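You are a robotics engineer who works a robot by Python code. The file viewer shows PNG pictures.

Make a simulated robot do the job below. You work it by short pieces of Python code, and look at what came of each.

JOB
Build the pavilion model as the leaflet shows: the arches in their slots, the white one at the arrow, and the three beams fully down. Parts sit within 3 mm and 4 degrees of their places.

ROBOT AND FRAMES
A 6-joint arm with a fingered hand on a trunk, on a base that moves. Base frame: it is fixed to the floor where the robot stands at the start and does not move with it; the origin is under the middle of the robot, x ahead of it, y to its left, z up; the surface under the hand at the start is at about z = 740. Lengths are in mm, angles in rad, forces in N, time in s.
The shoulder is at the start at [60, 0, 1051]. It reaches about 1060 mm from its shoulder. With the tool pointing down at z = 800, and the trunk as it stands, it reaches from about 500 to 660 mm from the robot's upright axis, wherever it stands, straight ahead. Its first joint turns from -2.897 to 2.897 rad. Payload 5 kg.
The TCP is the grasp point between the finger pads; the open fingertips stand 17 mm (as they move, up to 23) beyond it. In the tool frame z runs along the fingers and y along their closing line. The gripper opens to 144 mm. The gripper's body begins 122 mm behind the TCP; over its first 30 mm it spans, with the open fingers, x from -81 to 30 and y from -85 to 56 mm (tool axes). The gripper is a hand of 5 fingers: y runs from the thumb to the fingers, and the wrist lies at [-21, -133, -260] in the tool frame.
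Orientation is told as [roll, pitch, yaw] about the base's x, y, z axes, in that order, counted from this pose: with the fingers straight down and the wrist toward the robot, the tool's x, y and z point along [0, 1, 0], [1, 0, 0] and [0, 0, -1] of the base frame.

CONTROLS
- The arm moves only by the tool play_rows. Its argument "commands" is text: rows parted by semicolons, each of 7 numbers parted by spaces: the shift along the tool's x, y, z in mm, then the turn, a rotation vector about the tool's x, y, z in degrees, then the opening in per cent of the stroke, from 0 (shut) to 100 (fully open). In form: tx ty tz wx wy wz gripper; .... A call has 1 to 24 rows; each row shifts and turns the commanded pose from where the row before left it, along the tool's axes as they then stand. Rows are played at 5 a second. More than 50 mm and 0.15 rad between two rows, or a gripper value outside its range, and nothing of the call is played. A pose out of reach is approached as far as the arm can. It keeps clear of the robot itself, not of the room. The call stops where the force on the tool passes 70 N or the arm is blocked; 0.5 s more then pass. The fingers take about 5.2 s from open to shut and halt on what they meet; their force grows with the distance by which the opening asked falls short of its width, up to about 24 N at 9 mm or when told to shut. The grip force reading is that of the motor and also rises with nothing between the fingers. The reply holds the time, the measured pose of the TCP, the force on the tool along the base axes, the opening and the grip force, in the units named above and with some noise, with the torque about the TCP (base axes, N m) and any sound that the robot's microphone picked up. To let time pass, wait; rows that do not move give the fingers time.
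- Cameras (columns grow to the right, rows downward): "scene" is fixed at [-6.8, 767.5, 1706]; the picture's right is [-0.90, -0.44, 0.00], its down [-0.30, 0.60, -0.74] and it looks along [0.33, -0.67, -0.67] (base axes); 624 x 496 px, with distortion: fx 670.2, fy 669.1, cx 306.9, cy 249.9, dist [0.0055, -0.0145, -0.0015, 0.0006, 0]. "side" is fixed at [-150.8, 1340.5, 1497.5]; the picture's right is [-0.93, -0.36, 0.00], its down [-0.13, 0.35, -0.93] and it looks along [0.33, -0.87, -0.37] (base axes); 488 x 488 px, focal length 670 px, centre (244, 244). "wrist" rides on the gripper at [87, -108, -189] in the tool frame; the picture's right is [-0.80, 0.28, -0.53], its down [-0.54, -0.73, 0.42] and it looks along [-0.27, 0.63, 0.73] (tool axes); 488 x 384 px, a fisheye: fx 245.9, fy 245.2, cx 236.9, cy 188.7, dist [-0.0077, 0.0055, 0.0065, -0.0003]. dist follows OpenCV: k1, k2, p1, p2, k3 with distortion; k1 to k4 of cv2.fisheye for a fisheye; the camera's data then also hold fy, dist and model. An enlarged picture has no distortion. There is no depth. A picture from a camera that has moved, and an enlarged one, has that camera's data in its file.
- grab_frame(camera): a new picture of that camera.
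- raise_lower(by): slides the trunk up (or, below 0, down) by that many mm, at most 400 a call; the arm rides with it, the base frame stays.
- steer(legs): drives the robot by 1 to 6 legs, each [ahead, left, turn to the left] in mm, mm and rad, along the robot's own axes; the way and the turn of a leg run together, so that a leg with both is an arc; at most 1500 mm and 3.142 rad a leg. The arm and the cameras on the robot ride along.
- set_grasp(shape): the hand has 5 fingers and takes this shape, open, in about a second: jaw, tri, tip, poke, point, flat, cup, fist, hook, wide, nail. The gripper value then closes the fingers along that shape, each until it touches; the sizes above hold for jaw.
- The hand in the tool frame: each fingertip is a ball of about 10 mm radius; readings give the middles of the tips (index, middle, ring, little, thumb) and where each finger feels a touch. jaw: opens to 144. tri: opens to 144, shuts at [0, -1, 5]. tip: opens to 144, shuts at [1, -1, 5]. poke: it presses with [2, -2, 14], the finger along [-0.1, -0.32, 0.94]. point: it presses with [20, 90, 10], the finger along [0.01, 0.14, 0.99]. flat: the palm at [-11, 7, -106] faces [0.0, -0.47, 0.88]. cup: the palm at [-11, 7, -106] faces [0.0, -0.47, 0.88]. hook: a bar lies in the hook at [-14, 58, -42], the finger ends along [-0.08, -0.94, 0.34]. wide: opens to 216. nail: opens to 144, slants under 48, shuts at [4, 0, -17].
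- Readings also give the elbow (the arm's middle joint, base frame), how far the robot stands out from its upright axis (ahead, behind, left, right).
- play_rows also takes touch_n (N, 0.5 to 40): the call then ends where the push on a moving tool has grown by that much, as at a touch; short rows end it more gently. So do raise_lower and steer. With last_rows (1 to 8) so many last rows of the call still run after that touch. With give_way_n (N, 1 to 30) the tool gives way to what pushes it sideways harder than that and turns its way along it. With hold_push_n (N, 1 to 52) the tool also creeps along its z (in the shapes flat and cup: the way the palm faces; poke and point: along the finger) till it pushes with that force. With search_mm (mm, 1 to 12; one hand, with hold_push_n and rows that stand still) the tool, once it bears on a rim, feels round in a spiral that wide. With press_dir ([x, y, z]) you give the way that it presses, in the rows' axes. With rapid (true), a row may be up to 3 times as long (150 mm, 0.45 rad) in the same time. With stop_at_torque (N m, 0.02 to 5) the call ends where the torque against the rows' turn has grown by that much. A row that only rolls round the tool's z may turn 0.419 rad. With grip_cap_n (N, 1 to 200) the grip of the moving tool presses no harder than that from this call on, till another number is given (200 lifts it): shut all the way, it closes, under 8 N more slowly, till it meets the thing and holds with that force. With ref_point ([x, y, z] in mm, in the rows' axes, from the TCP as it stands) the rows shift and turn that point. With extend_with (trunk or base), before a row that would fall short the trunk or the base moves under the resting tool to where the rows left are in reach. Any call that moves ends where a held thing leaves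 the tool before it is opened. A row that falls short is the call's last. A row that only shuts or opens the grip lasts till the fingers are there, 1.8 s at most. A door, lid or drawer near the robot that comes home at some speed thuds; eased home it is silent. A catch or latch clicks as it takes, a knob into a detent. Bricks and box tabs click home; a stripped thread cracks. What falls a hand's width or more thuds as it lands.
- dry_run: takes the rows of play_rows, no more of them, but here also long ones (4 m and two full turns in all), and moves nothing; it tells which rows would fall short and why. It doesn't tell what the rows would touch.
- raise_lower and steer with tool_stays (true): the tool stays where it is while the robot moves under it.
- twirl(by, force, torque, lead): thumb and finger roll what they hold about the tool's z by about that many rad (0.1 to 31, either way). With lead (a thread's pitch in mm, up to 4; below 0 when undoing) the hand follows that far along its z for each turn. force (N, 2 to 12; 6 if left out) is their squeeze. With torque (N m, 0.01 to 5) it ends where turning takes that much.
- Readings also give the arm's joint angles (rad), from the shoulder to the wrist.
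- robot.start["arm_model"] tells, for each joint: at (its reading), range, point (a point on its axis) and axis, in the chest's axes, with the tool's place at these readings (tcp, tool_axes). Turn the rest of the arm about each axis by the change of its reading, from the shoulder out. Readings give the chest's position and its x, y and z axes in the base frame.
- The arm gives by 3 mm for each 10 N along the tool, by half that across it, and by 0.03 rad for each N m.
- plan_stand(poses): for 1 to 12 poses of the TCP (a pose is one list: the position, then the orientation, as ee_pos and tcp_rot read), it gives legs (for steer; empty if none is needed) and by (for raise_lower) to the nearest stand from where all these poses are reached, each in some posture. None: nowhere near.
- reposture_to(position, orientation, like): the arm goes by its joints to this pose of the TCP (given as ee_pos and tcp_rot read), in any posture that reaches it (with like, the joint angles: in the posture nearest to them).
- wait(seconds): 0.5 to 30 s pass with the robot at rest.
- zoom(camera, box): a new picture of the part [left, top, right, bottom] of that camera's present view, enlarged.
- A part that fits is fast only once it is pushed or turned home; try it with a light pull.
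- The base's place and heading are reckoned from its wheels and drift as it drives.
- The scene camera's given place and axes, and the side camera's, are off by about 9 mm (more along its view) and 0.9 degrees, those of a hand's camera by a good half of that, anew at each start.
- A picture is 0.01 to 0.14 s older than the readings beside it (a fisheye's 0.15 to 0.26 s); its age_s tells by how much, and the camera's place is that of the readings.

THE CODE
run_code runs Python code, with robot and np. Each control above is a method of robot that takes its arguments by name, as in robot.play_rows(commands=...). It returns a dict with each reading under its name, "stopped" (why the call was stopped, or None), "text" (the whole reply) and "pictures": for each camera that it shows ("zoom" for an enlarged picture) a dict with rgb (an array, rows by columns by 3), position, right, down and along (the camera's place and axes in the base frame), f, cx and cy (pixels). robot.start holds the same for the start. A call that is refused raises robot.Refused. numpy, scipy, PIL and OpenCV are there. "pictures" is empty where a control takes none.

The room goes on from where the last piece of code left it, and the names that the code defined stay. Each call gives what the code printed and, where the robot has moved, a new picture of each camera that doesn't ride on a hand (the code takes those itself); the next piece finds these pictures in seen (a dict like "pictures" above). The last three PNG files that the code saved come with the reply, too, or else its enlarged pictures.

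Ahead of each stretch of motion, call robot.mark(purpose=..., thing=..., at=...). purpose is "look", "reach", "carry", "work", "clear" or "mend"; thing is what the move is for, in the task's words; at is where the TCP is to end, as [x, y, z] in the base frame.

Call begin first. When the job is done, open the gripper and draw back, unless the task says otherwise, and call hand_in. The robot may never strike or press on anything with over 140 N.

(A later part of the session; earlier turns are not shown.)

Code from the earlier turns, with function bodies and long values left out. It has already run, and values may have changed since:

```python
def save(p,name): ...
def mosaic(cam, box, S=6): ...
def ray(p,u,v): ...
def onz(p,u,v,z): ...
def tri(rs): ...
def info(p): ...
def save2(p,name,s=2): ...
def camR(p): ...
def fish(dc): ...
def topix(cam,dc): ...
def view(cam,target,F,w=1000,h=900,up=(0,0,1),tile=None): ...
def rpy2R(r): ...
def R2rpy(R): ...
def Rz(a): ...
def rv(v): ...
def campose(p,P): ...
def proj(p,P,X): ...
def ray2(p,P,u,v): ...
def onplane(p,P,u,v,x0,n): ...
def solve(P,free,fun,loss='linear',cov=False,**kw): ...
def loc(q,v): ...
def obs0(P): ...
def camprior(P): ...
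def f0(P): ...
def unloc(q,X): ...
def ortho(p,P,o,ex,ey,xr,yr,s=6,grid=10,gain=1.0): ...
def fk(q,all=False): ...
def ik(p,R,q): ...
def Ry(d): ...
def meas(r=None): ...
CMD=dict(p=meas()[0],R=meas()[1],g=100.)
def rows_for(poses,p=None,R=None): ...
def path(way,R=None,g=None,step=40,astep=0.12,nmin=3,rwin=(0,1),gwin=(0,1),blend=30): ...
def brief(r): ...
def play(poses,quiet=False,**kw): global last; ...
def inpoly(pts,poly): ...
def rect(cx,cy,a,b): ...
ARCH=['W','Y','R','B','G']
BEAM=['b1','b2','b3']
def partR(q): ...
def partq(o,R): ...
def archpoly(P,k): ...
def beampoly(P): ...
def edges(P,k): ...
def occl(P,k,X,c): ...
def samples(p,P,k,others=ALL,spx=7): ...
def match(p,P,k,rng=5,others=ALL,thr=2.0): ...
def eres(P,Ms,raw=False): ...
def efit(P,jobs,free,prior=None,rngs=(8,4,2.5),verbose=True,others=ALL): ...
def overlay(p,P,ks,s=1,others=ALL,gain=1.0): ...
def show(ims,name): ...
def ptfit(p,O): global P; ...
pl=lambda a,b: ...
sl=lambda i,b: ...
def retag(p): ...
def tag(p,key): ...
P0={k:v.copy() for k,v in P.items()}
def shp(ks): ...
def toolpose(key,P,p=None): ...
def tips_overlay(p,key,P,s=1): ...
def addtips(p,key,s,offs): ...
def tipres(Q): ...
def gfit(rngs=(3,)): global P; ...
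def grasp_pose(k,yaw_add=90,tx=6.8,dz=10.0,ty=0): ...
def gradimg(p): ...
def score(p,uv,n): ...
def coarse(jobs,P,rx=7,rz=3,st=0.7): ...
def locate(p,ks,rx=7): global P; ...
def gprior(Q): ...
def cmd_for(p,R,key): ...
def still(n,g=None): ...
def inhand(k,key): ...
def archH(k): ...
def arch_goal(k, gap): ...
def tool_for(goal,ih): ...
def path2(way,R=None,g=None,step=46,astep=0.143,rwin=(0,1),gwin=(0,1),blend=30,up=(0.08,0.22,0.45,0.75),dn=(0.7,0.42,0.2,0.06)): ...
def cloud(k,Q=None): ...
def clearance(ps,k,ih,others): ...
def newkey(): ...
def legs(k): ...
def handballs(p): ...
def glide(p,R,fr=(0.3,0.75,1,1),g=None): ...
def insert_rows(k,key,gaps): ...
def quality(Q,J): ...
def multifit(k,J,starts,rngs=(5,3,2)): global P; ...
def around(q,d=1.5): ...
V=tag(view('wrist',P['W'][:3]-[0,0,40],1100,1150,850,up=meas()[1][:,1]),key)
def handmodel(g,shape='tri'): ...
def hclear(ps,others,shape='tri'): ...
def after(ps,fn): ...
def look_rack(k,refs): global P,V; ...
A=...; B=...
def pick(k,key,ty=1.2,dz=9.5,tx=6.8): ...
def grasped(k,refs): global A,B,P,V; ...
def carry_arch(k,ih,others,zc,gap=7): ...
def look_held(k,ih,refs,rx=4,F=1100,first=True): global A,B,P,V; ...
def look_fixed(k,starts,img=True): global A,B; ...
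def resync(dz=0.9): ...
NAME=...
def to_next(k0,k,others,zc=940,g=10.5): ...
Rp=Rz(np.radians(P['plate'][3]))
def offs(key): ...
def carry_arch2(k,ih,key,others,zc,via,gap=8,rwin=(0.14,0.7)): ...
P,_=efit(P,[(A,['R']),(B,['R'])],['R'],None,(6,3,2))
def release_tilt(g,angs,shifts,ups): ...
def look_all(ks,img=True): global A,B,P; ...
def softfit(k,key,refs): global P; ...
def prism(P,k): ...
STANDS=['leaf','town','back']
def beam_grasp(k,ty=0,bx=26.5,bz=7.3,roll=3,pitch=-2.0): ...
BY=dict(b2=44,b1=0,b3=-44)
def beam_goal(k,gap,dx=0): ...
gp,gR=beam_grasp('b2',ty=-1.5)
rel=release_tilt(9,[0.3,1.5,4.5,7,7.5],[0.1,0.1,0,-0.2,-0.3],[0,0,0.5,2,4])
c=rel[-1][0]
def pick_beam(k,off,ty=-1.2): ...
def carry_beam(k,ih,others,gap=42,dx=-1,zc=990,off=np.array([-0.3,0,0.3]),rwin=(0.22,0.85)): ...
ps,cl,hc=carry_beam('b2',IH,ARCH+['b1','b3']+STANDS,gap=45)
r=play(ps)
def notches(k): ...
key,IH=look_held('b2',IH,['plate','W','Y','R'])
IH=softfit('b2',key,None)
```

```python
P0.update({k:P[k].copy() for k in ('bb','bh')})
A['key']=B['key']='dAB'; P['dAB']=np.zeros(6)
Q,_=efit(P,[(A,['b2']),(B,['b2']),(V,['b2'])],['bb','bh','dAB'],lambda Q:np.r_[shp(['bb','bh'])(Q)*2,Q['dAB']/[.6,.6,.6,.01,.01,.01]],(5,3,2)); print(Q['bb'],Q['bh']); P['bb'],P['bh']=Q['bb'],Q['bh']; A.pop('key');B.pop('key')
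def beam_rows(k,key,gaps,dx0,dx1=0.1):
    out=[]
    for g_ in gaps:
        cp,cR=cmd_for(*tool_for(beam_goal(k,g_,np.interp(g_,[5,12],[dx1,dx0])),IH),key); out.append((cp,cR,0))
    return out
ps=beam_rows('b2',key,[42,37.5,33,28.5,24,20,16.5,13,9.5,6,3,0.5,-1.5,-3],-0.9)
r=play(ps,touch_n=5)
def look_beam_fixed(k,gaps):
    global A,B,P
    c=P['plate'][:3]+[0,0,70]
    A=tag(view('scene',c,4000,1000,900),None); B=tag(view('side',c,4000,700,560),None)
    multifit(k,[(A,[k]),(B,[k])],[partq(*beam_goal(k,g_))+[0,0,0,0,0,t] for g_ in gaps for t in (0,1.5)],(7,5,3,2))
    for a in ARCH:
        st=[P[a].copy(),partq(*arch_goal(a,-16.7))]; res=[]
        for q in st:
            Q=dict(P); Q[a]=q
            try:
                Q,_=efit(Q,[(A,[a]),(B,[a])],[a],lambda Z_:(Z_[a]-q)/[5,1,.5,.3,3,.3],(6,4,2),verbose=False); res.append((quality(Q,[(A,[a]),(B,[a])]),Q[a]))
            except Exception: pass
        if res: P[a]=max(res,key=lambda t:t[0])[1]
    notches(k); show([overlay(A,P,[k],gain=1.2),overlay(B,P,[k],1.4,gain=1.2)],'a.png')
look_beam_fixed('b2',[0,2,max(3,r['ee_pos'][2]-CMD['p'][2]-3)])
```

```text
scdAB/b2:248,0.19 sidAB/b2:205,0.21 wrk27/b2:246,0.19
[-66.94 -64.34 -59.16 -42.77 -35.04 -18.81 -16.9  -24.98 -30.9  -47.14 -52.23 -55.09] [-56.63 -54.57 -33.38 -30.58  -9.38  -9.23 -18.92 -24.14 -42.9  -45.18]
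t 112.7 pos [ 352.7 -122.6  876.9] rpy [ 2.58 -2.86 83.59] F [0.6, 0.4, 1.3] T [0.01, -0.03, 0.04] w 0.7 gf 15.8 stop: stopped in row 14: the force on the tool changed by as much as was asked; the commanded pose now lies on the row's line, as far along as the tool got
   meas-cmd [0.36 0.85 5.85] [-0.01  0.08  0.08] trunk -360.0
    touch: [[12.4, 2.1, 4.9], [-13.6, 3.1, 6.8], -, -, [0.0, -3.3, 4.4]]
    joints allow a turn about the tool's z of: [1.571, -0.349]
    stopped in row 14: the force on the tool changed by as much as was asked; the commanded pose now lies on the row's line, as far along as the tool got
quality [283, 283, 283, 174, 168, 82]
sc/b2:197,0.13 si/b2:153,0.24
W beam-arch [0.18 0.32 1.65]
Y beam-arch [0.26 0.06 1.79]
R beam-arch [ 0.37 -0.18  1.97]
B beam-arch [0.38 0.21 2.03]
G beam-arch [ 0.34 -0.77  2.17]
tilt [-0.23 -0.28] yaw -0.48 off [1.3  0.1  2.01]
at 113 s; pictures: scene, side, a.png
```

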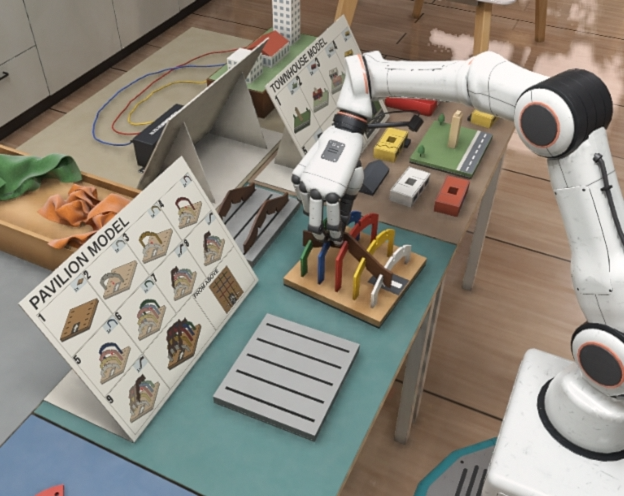

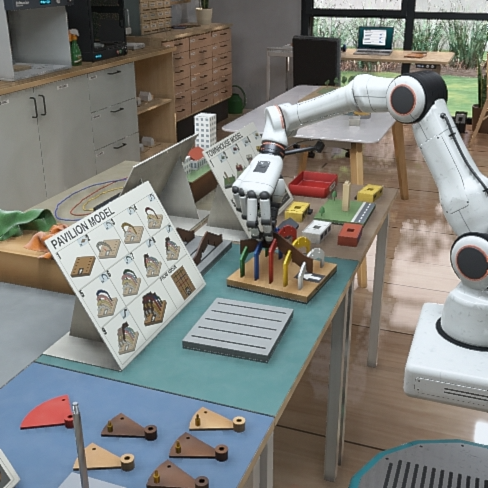

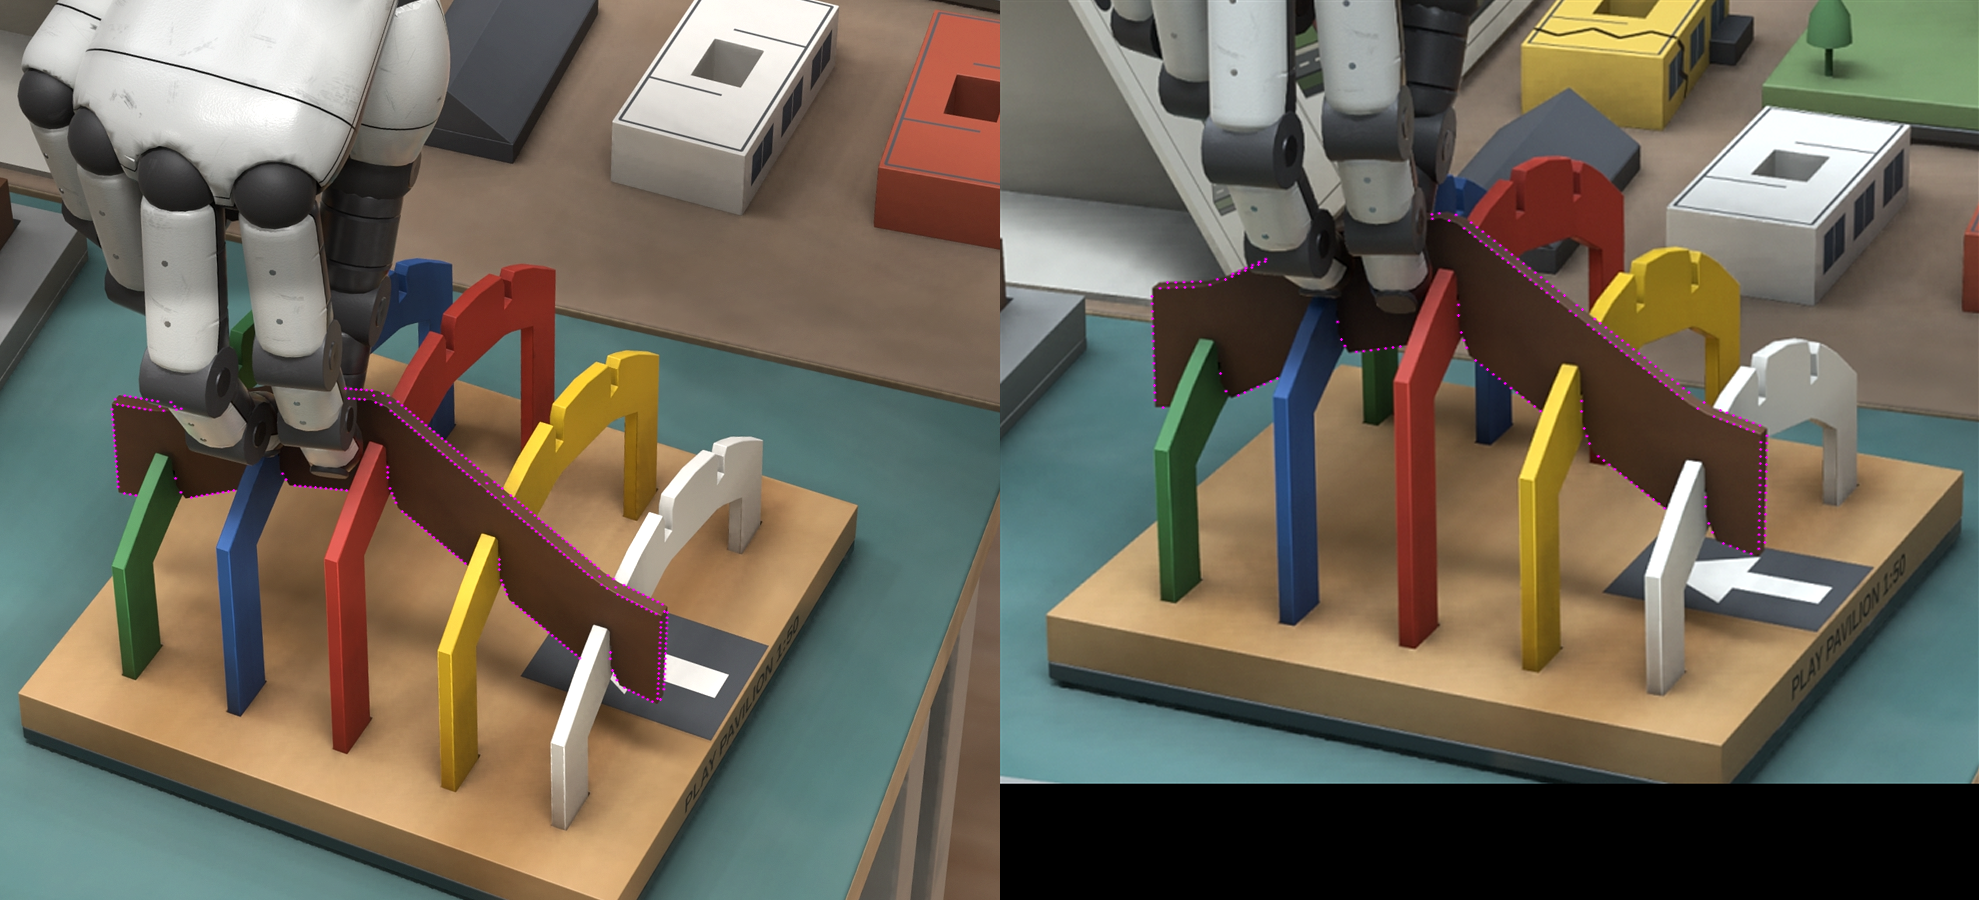

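```python
resync(0.5)
c=CMD['p']-Rp[:,0]*1.2
robot.mark(purpose='clear',thing='left beam',at=list(map(float,c+[0,0,30])))
r=play([(c+[0,0,0.3],CMD['R'],0)]+[(c+[0,0,z],CMD['R'],9) for z in (0.5,0.7,0.9,1.2,1.8)]); print(r['fingertips'])
look_beam_fixed('b2',[0,2])
```

```text
t 115.0 pos [ 350.1 -122.   877.7] rpy [ 2.75 -2.81 83.48] F [-0.2, -0.5, -0.7] T [0.03, -0.04, 0.02] w 12.1 gf 0.1 stop: None
   meas-cmd [-1.04  1.32 -0.5 ] [-0.05  0.26 -0.02] trunk -360.0
    joints allow a turn about the tool's z of: [1.571, -0.349]
[[12.2, 16.1, 5.7], [-11.8, 17.0, 5.2], [-34.7, -9.9, -78.2], [-50.9, -11.4, -88.1], [-0.9, -17.4, 3.8]]
quality [288, 288, 288, 288]
sc/b2:197,0.13 si/b2:155,0.19
W beam-arch [-0.22  0.24  0.43]
Y beam-arch [-0.19  0.04  0.39]
R beam-arch [-0.03 -0.26  0.16]
B beam-arch [0.09 0.26 0.02]
G beam-arch [-0.23 -0.65  0.08]
tilt [-0.1  0.1] yaw -0.47 off [-0.12 -0.02  0.3 ]
at 115 s; pictures: scene, side, a.png
```

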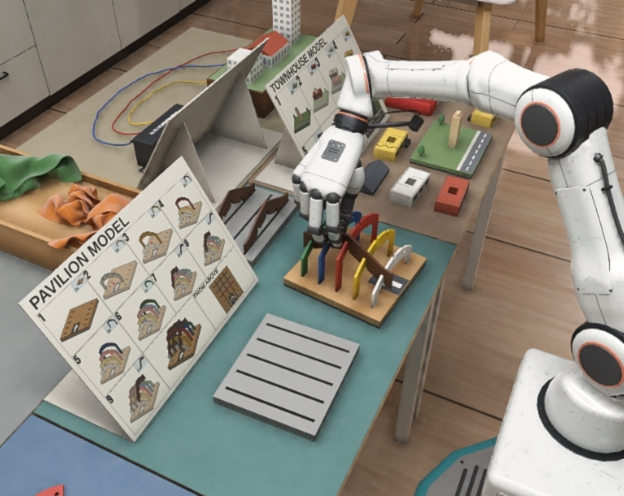

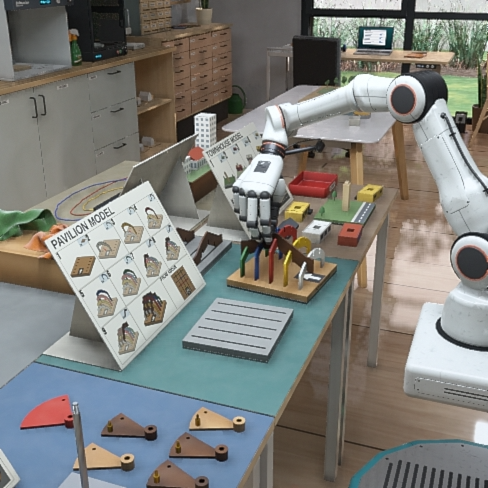

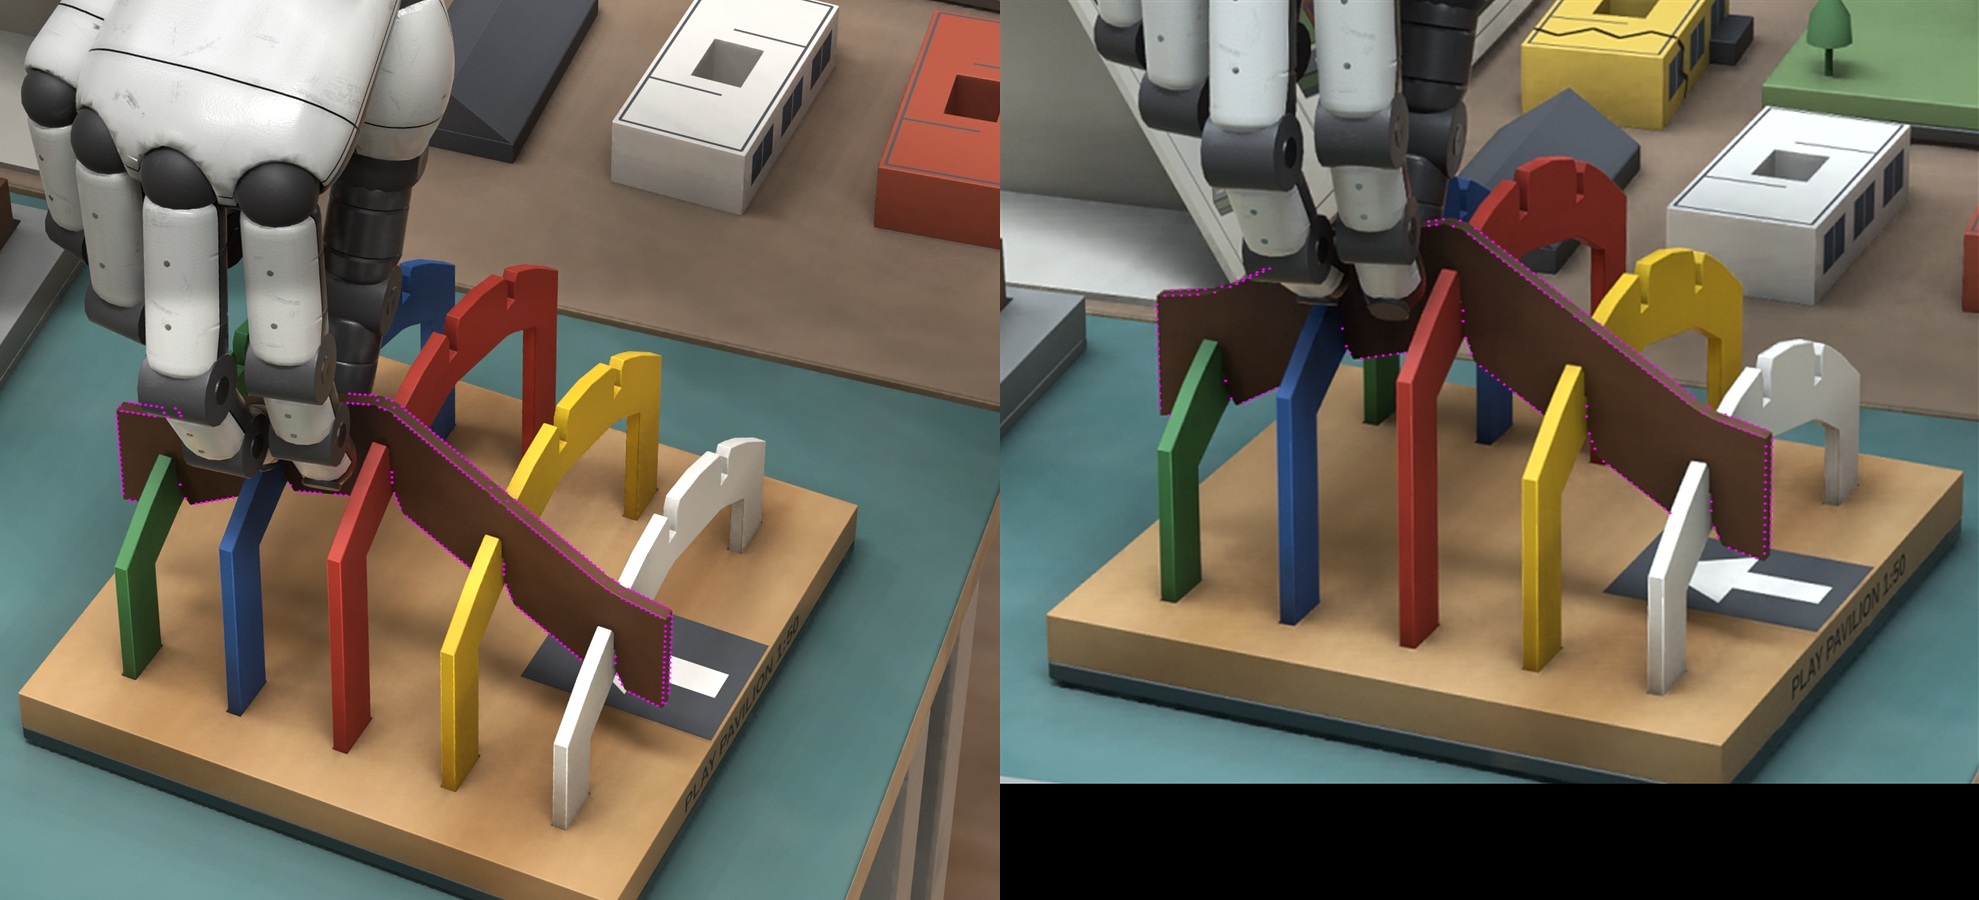

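```python
def to_beam(k0,k,others,zc=935):
    gp,gR=beam_grasp(k,ty=0); c=CMD['p'].copy()
    ps=path2([[c[0],c[1],zc],[gp[0],gp[1],895],gp+[0,0,34]],rv(np.radians([0,-0.25,0]))@gR,rwin=(0.13,0.8),blend=[(30,60),(70,35)]); ps+=ps[-1:]
    cl=hclear(ps,others); print(len(ps),cl,hclear(ps,[k0])[:8]); print(robot.dry_run(commands=rows_for(ps[:24]))['text'].split('\n')[0])
    assert cl[4:].min()>10
    robot.mark(purpose='reach',thing=NAME[k],at=list(map(float,gp)))
    return play(ps)
r=to_beam('b2','b1',ARCH+['b1','b3']+STANDS)
key=look_rack('b1',['brack','b1','b3'])
look_beam_fixed('b2',[0]); show(overlay(V,P,['brack','b1','b3'],gain=1.4),'b.png')
```

```text
19 [ 1.9  3.7 11.1 23.  34.8 38.4 41.8 47.5 55.1 56.5 61.5 69.4 65.8 55.3 38.1 24.3 17.2 15.2 15.2] [ 4.   3.8  5.  17.6 29.4 37.  42.6 49.1]
every row is in reach
t 119.0 pos [ 550.7 -174.3  851.2] rpy [-6.53 -2.01  0.74] F [-1.0, 0.3, -0.9] T [-0.01, -0.02, 0.02] w 12.3 gf 0.1 stop: None
   meas-cmd [-1.84  0.66 -0.39] [-0.13  0.31  0.11] trunk -360.0
    joints allow a turn about the tool's z of: [0.0, -1.222]
wrk28/brack:383,0.09 wrk28/b1:117,0.08 wrk28/b3:87,0.10
k28 true-meas [ 1.73 -0.96  2.63  3.53 -1.26  1.28]
wrk28/b1:117,0.07
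part moved [-0.    0.05 -0.   -0.01  0.04 -0.  ] true-cmd [-0.1  -0.3   2.24] [0.07 0.24 0.18]
quality [353, 353]
sc/b2:243,0.14 si/b2:190,0.25
W beam-arch [-0.24  0.17  0.38]
Y beam-arch [-0.24  0.11  0.39]
R beam-arch [-0.13 -0.08  0.2 ]
B beam-arch [0.09 0.16 0.13]
G beam-arch [-0.21 -0.53  0.16]
tilt [-0.14  0.08] yaw -0.43 off [-0.17  0.06  0.31]
at 119 s; pictures: scene, side, a.png, b.png
```

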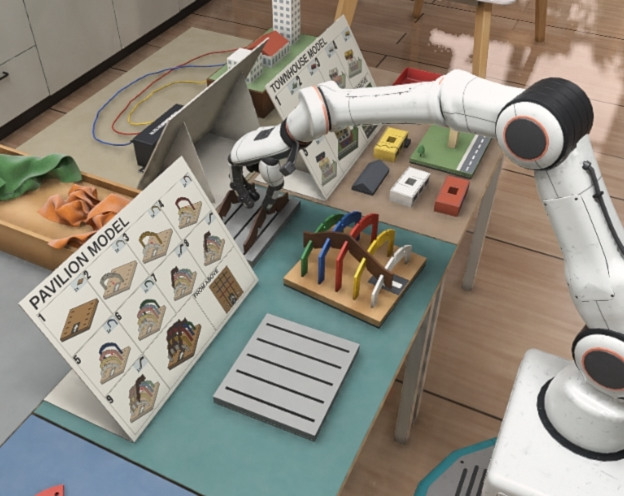

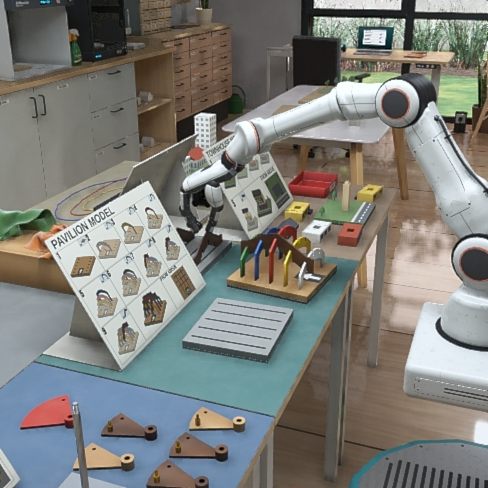

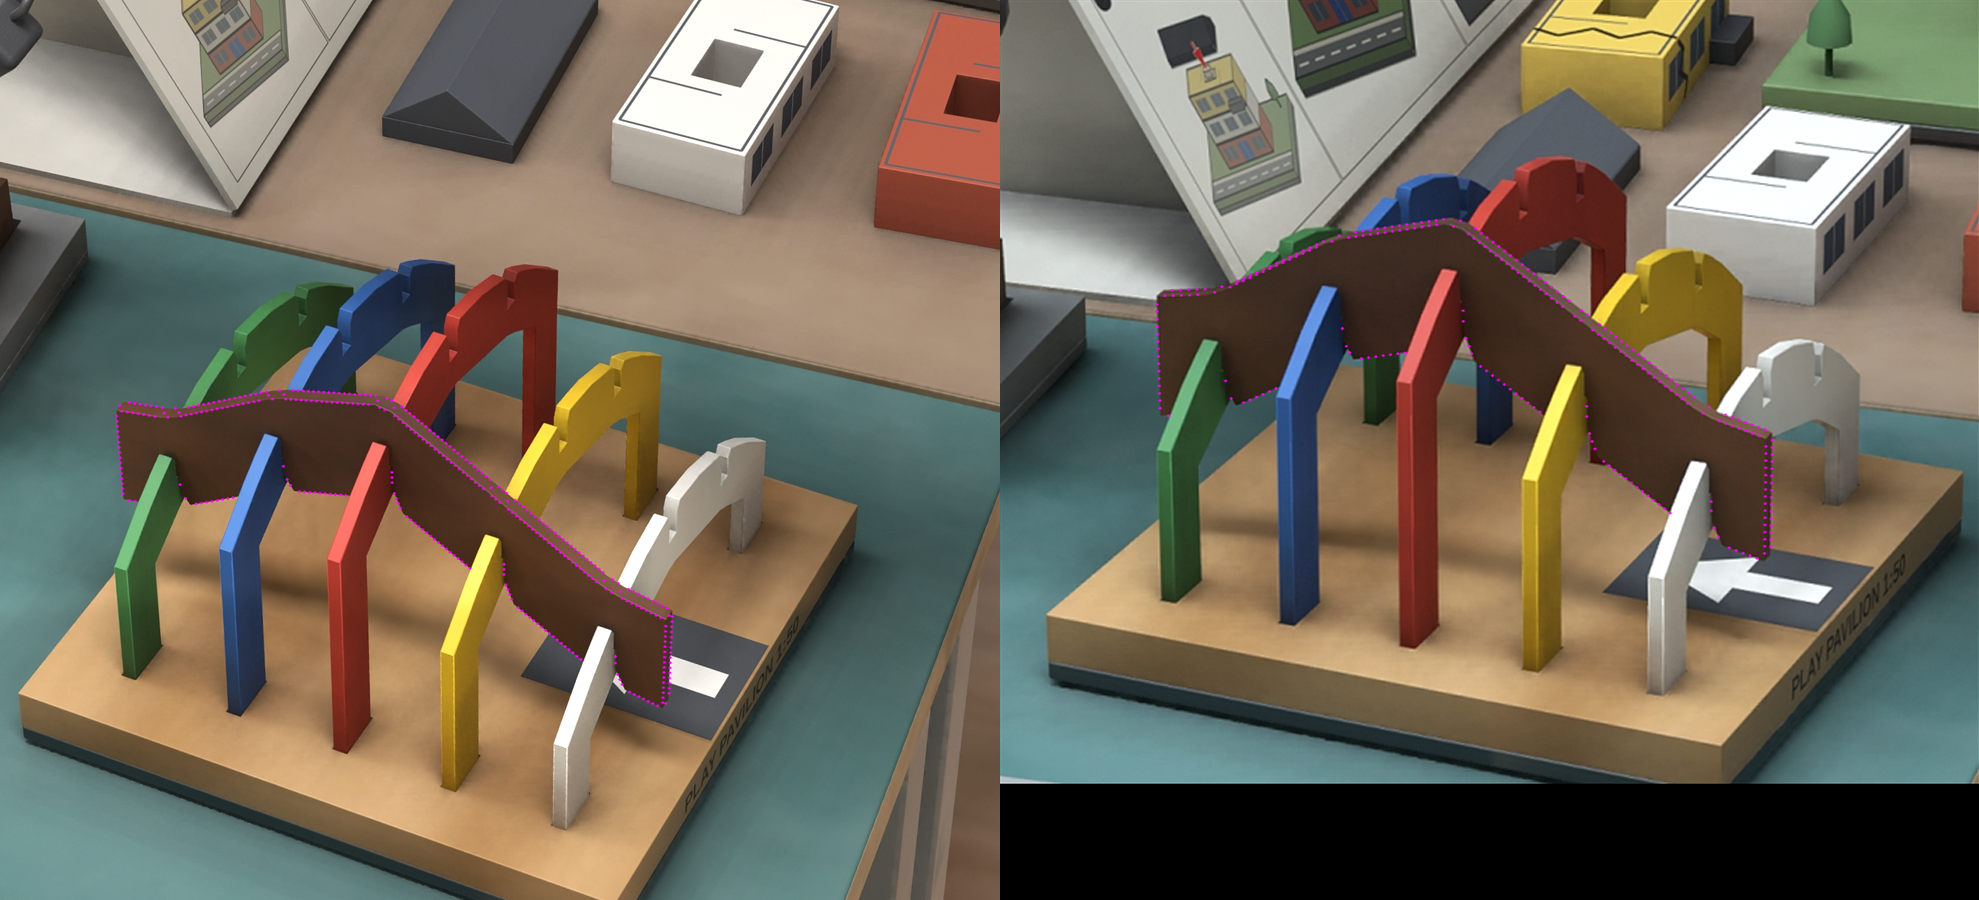

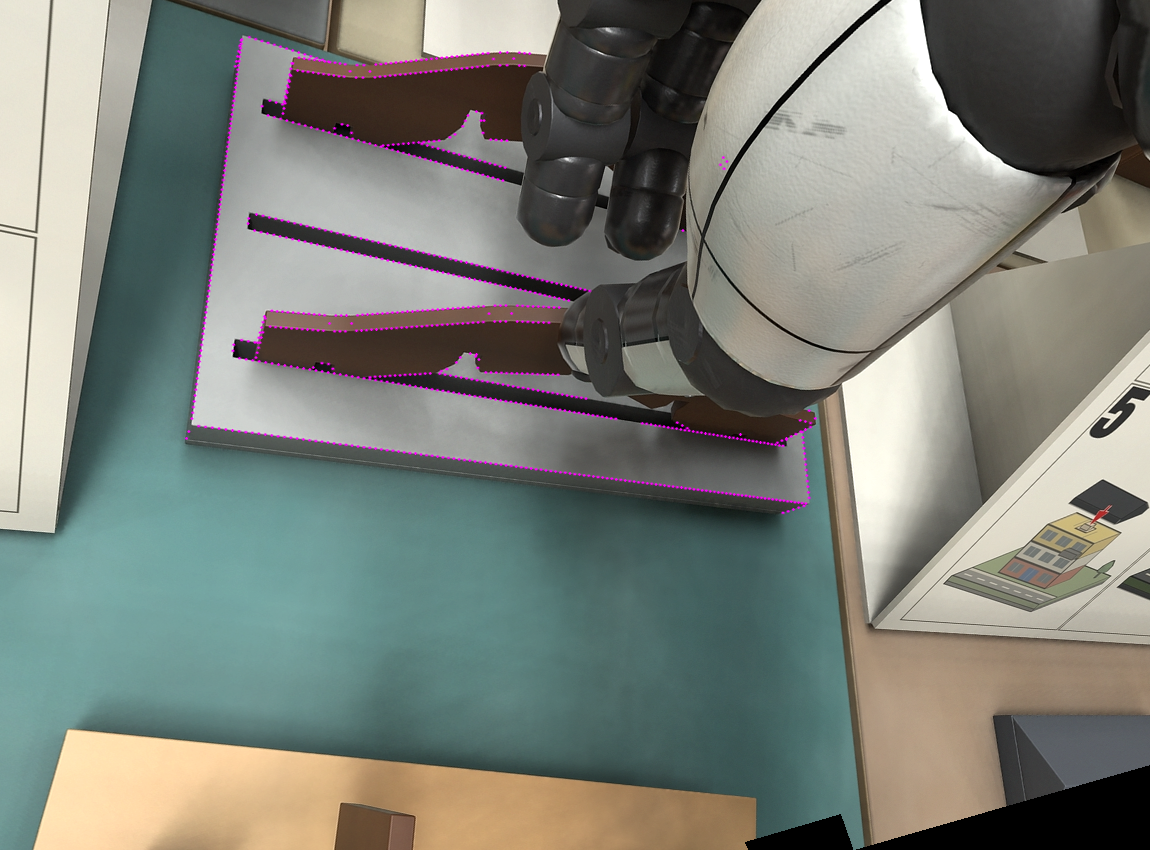

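```python
r=pick_beam('b1',np.array([-0.2,0,0]),ty=0.2)
key,IH=grasped('b1',['brack','b3'])
IH1=(IH[0]+[0,-0.3,0],rv(np.radians([0.8,0,0]))@IH[1])
ps,cl,hc=carry_beam('b1',IH1,ARCH+['b2','b3']+STANDS,gap=43,dx=0,zc=995)
assert cl[:-6].min()>18 and hc.min()>15 and r['gripper_force']>10
robot.mark(purpose='carry',thing='middle beam',at=list(map(float,ps[-1][0]-[0,0,38])))
r=play(ps); print(r['joint angles'])
key,IH=look_held('b1',IH1,['plate','b2','G','B']); IH=softfit('b1',key,None); notches('b1')
show([overlay(V,P,['b1'],gain=1.3),overlay(B,P,['b1'],1.4,gain=1.3)],'a.png')
```

```text
t 122.2 pos [ 550.9 -173.4  816.2] rpy [-6.25 -2.06  0.69] F [0.4, 0.4, -0.5] T [0.01, -0.04, -0.09] w 0.0 gf 16.9 stop: None
   meas-cmd [-1.85  1.51 -1.39] [0.15 0.22 0.07] trunk -360.0
    mean force: [0.25, -0.25, -0.08]
    touch: [[12.9, 3.0, 6.4], [-11.8, 3.0, 4.6], -, -, [-0.7, -2.2, 4.8]]
    joints allow a turn about the tool's z of: [0.0, -1.222]
wrk29/brack:319,0.09 wrk29/b3:72,0.09
k29 true-meas [ 2.73 -0.19  0.3  -1.65 -1.62 -0.03]
wrk29/b1:121,0.11
part moved [ 0.97  0.64 -0.03  0.1   0.88  0.19] in hand [-27.18  -1.14  12.66]
23 [47 45 42 42 41 43 44 47 52 61 59 50 39 37 39 47 54 36 21 14 11 11 11] [ 46.9  48.1  51.1  61.   80.2  86.   93.7 102.7 112.9 124.5 126.4 122.4 114.5 109.  106.  100.8  86.5  58.   40.4  32.3  29.8  29.8  29.8] [ -2.75  -3.79 -96.22] [ 349.64 -167.14  927.97]
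every row is in reach
t 126.9 pos [ 349.4 -165.6  928.4] rpy [ -3.15  -3.67 -96.31] F [-0.6, 0.2, -0.1] T [-0.06, 0.0, 0.01] w 0.0 gf 15.8 stop: None
   meas-cmd [-0.24  1.54  0.43] [ 0.17  0.38 -0.12] trunk -360.0
    mean force: [-0.18, 0.25, -0.78]
    touch: [[13.0, 0.9, 5.7], [-13.1, 3.3, 4.7], -, -, [-0.6, -2.9, 5.0]]
    joints allow a turn about the tool's z of: [1.222, -3.316]
[0.038, 0.248, 0.0, 1.672, -1.223, 1.676, 1.318]
wrk30/plate:138,0.12 wrk30/b2:260,0.34 wrk30/G:195,0.28 wrk30/B:223,0.26
k30 true-meas [ 0.5  -1.77 -0.12 -1.78  0.87  1.69]
quality [138, 138, 99, 97, 93, 88]
wrk30/b1:110,0.72 sc/b1:162,0.83 si/b1:156,0.78
in hand [-27.59  -0.21  12.72] change [-0.4   1.23  0.06] [ 0.92  0.21 -2.8 ] true-cmd [ 0.27 -0.23  0.31] [ 0.06  0.43 -0.03]
wrk30/b1:170,0.14 scdAB/b1:264,0.18 sidAB/b1:208,0.19
[512, 507, 502, 408, 178] later shift [0.08 0.06 0.25] in hand [-27.18   0.7   12.91]
W beam-arch [ 0.12 -9.07 44.24]
Y beam-arch [ 0.25 -5.67 43.83]
R beam-arch [ 0.58 -2.39 43.18]
B beam-arch [ 0.55  0.99 42.7 ]
G beam-arch [-0.17  3.33 42.23]
tilt [-0.6   0.74] yaw 4.22 off [ 0.54 -2.26 43.26]
at 127 s; pictures: scene, side, a.png
```

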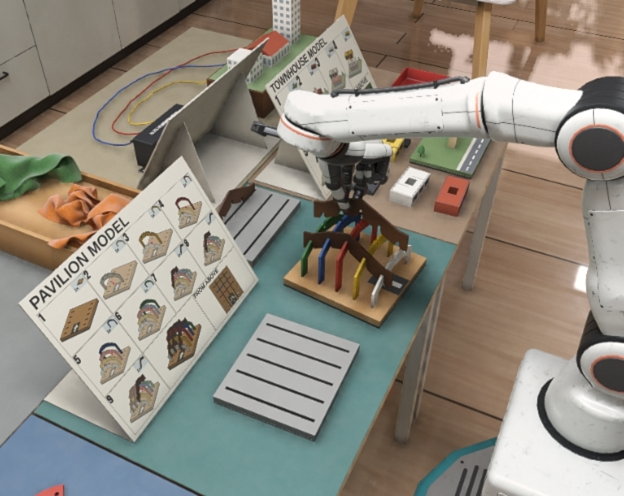

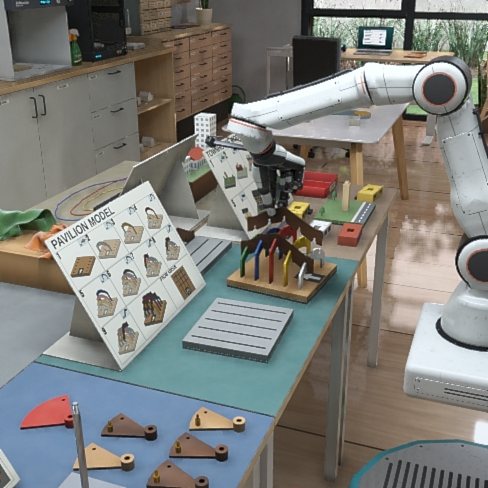

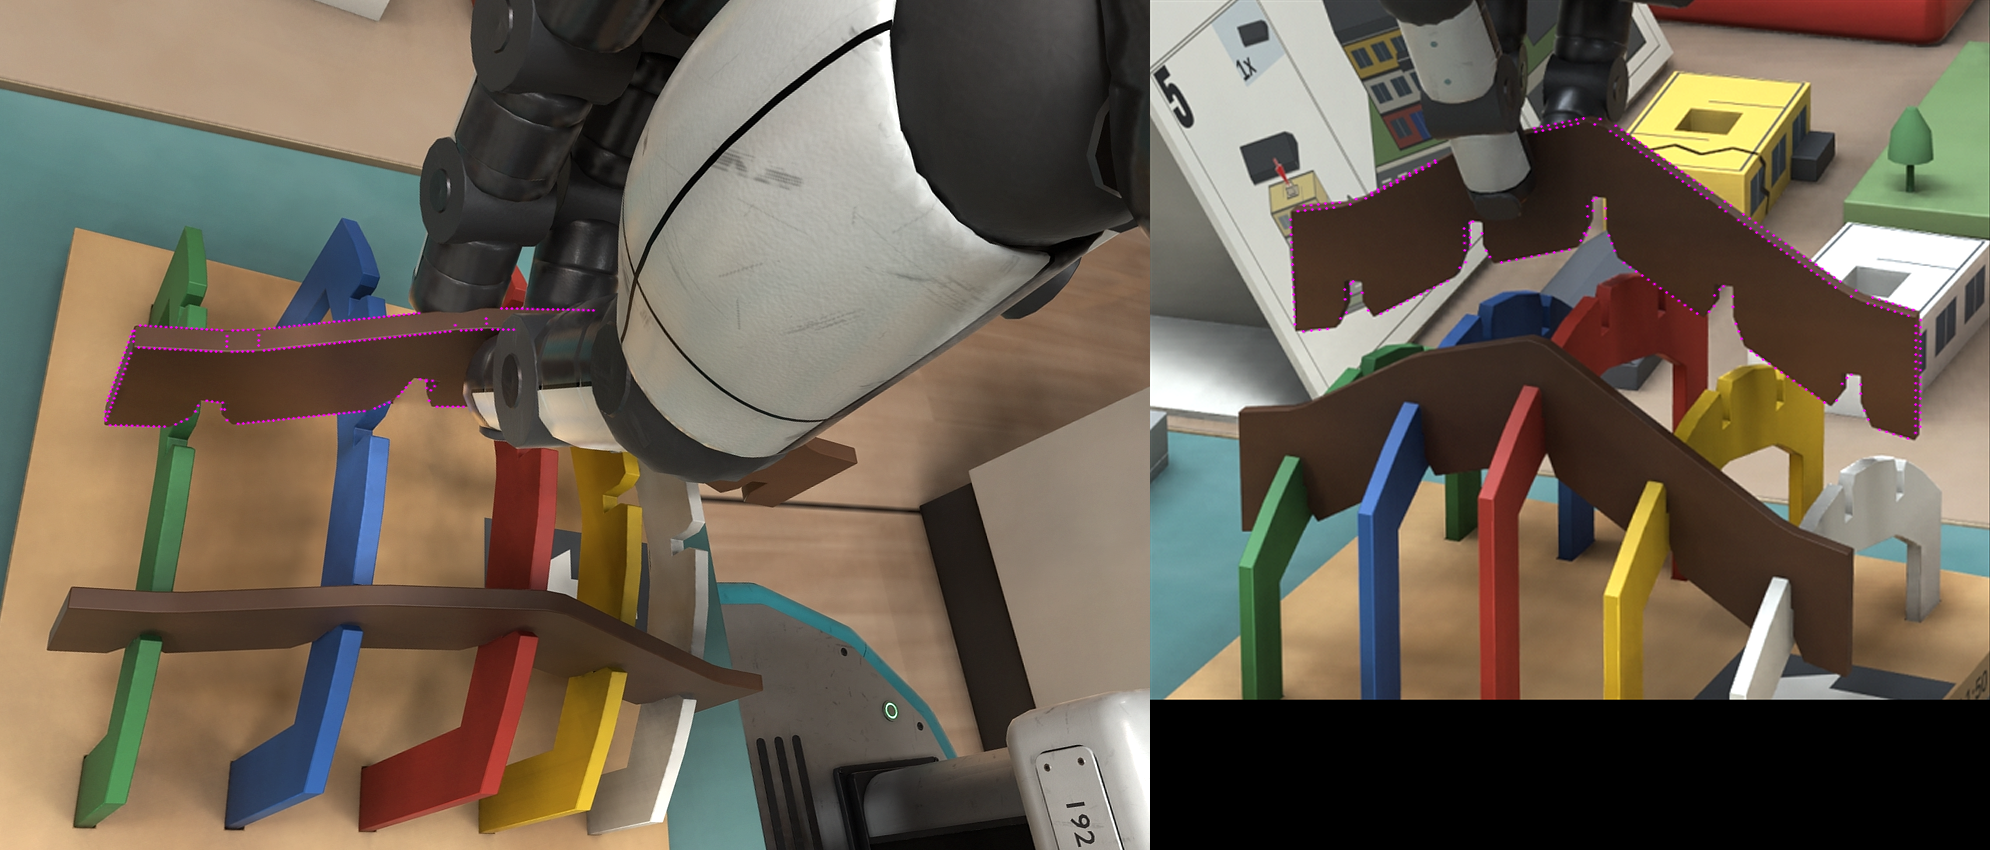

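```python
def beam_goal(k,gap,dx=0):
    return loc(P['plate'],[dx,BY[k]+0.1,archH('R')-16.7+(P['as'][2] if BY[k] else 0)+gap]),Rz(np.radians(P['plate'][3]-0.2))
cp,cR=cmd_for(*tool_for(beam_goal('b1',36.5),IH),key)
r=play(glide(cp,cR,(0.3,0.75,1,1,1)))
key,IH=look_held('b1',IH,['plate','b2','G','B'],first=False); IH=softfit('b1',key,None); notches('b1')
show([overlay(V,P,['b1'],gain=1.3),overlay(A,P,['b1'],gain=1.3)],'a.png')
```

```text
t 128.1 pos [ 348.4 -164.5  922.5] rpy [  -2.29   -3.32 -100.55] F [-0.2, -0.2, -0.1] T [0.02, 0.0, -0.01] w 0.0 gf 15.8 stop: None
   meas-cmd [-0.59  2.58  0.94] [-0.13  0.27  0.12] trunk -360.0
    mean force: [0.14, -0.16, -0.31]
    touch: [[12.1, 1.6, 6.4], [-13.0, 2.4, 4.8], -, -, [-0.2, -2.8, 4.5]]
    joints allow a turn about the tool's z of: [1.222, -3.491]
wrk31/plate:155,0.11 wrk31/b2:254,0.44 wrk31/G:195,0.34 wrk31/B:229,0.29
k31 true-meas [ 0.73 -1.66 -0.85  0.98  0.16 -0.15]
quality [478]
wrk31/b1:168,0.20 sc/b1:261,0.20 si/b1:204,0.27
in hand [-27.34   0.5   12.78] change [-0.16 -0.2  -0.13] [-0.06 -0.38  0.52] true-cmd [0.14 0.92 0.1 ] [-0.08  0.27  0.11]
wrk31/b1:168,0.24 scdAB/b1:261,0.20 sidAB/b1:204,0.21
[484, 484, 483, 483, 483] later shift [-0.1   0.2   0.17] in hand [-27.33   0.54  12.86]
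W beam-arch [-0.66  1.54 36.36]
Y beam-arch [-0.64  1.41 36.36]
R beam-arch [-0.43  1.16 36.12]
B beam-arch [-0.23  1.28 36.04]
G beam-arch [-0.62  0.45 35.97]
tilt [-0.22  0.16] yaw -0.58 off [-0.47  1.28 36.2 ]
at 128 s; pictures: scene, side, a.png
```

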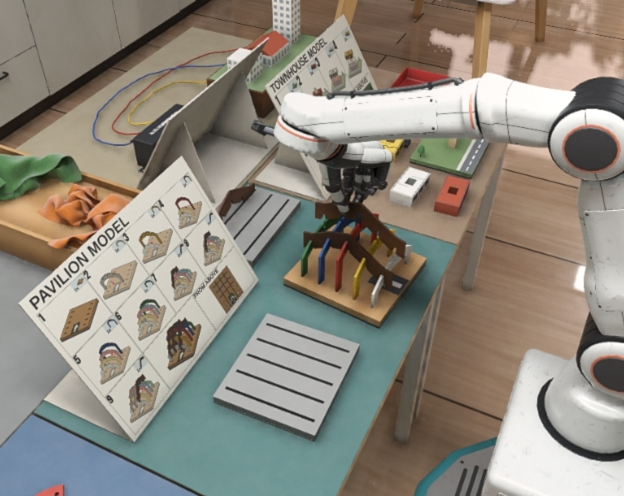

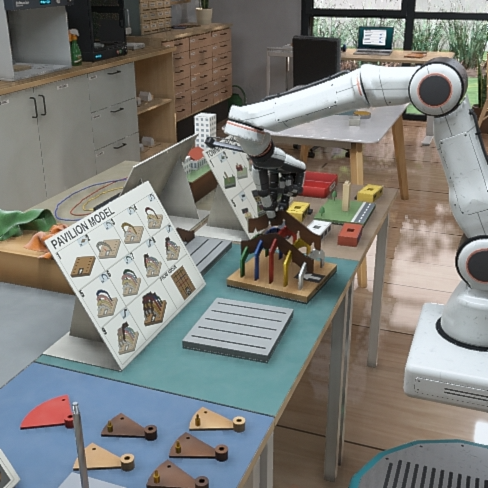

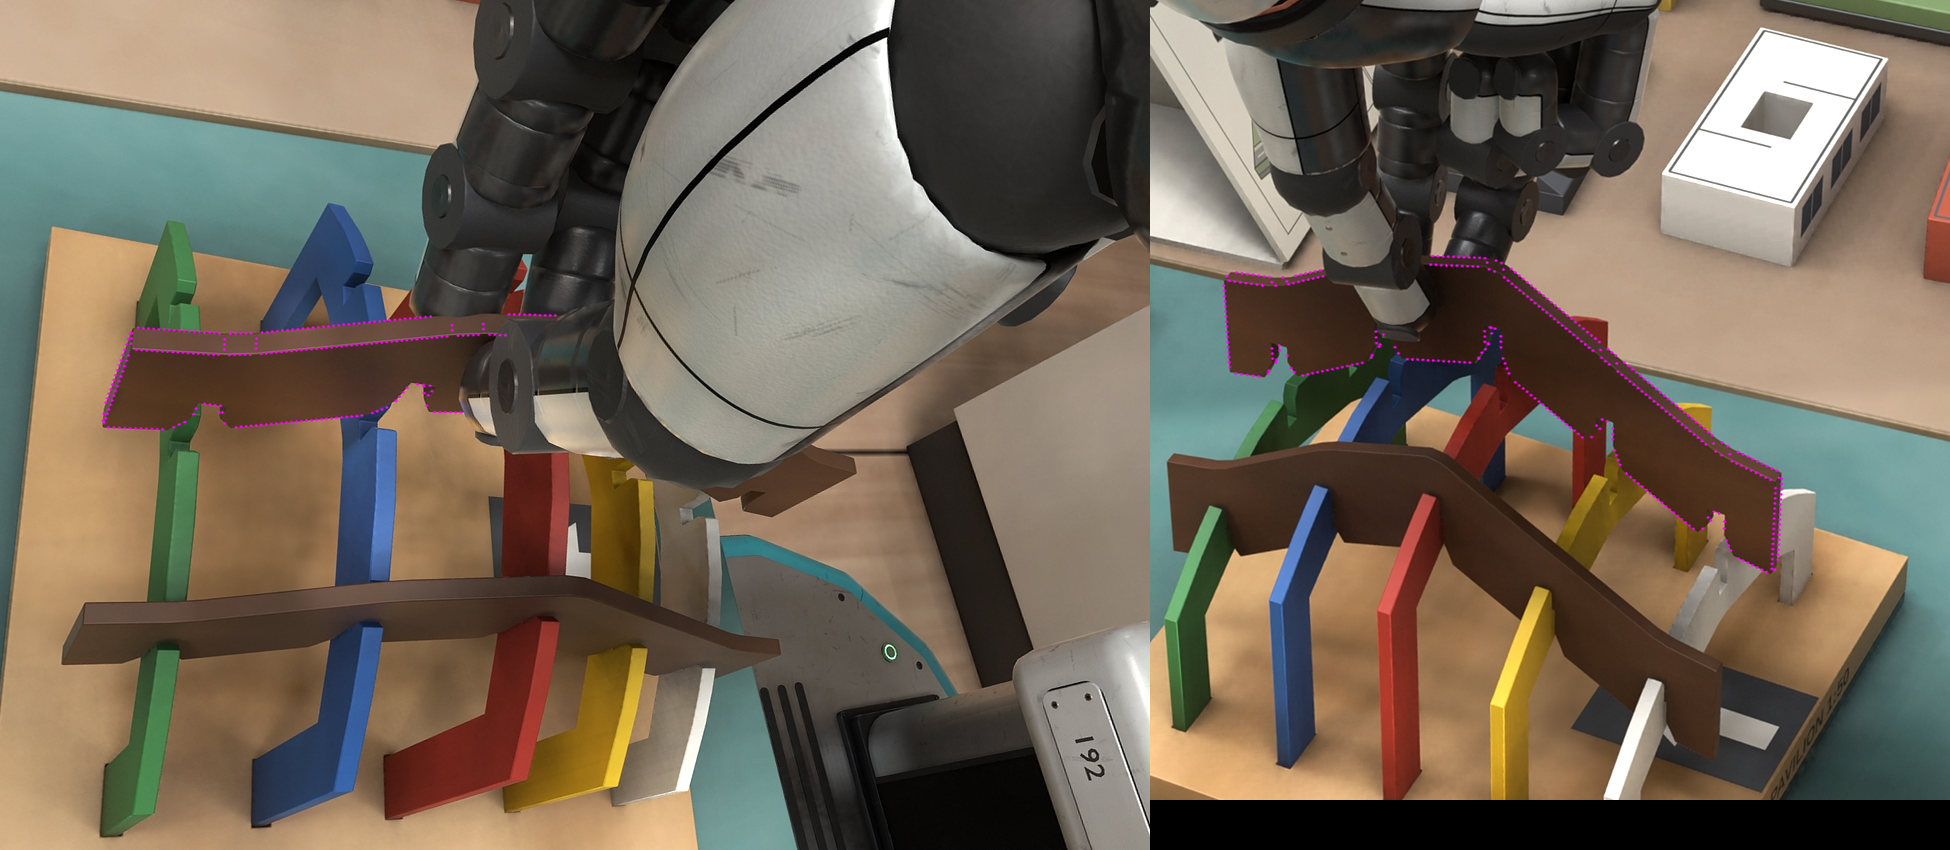

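```python
ps=beam_rows('b1',key,[34.5,31,27,23,19,15,11.5,8.5,6,4,2],0,0)
r=play(ps,touch_n=3.5)
look_beam_fixed('b1',[3,6,max(3,r['ee_pos'][2]-CMD['p'][2]+1.5)])
```

```text
t 131.1 pos [ 348.9 -167.1  890.1] rpy [  -1.95   -2.98 -100.67] F [-0.4, 0.4, 0.4] T [-0.02, 0.03, 0.01] w 0.0 gf 15.8 stop: stopped in row 11: the force on the tool changed by as much as was asked; the commanded pose now lies on the row's line, as far along as the tool got
   meas-cmd [-0.4   1.16  2.67] [-0.06  0.05 -0.36] trunk -360.0
    touch: [[10.9, 1.5, 6.4], [-13.2, 3.0, 5.4], -, -, [0.1, -3.2, 5.1]]
    joints allow a turn about the tool's z of: [2.443, -1.222]
    stopped in row 11: the force on the tool changed by as much as was asked; the commanded pose now lies on the row's line, as far along as the tool got
quality [297, 297, 297, 292, 167, 76]
sc/b1:207,0.13 si/b1:148,0.15
W beam-arch [ 0.17 -0.28  3.85]
Y beam-arch [ 0.04 -0.31  4.19]
R beam-arch [ 0.29 -0.26  4.52]
B beam-arch [ 0.02 -0.46  4.76]
G beam-arch [ 0.24 -0.68  5.17]
tilt [ 0.28 -0.53] yaw -0.37 off [ 0.64 -0.8   4.55]
at 131 s; pictures: scene, side, a.png
```

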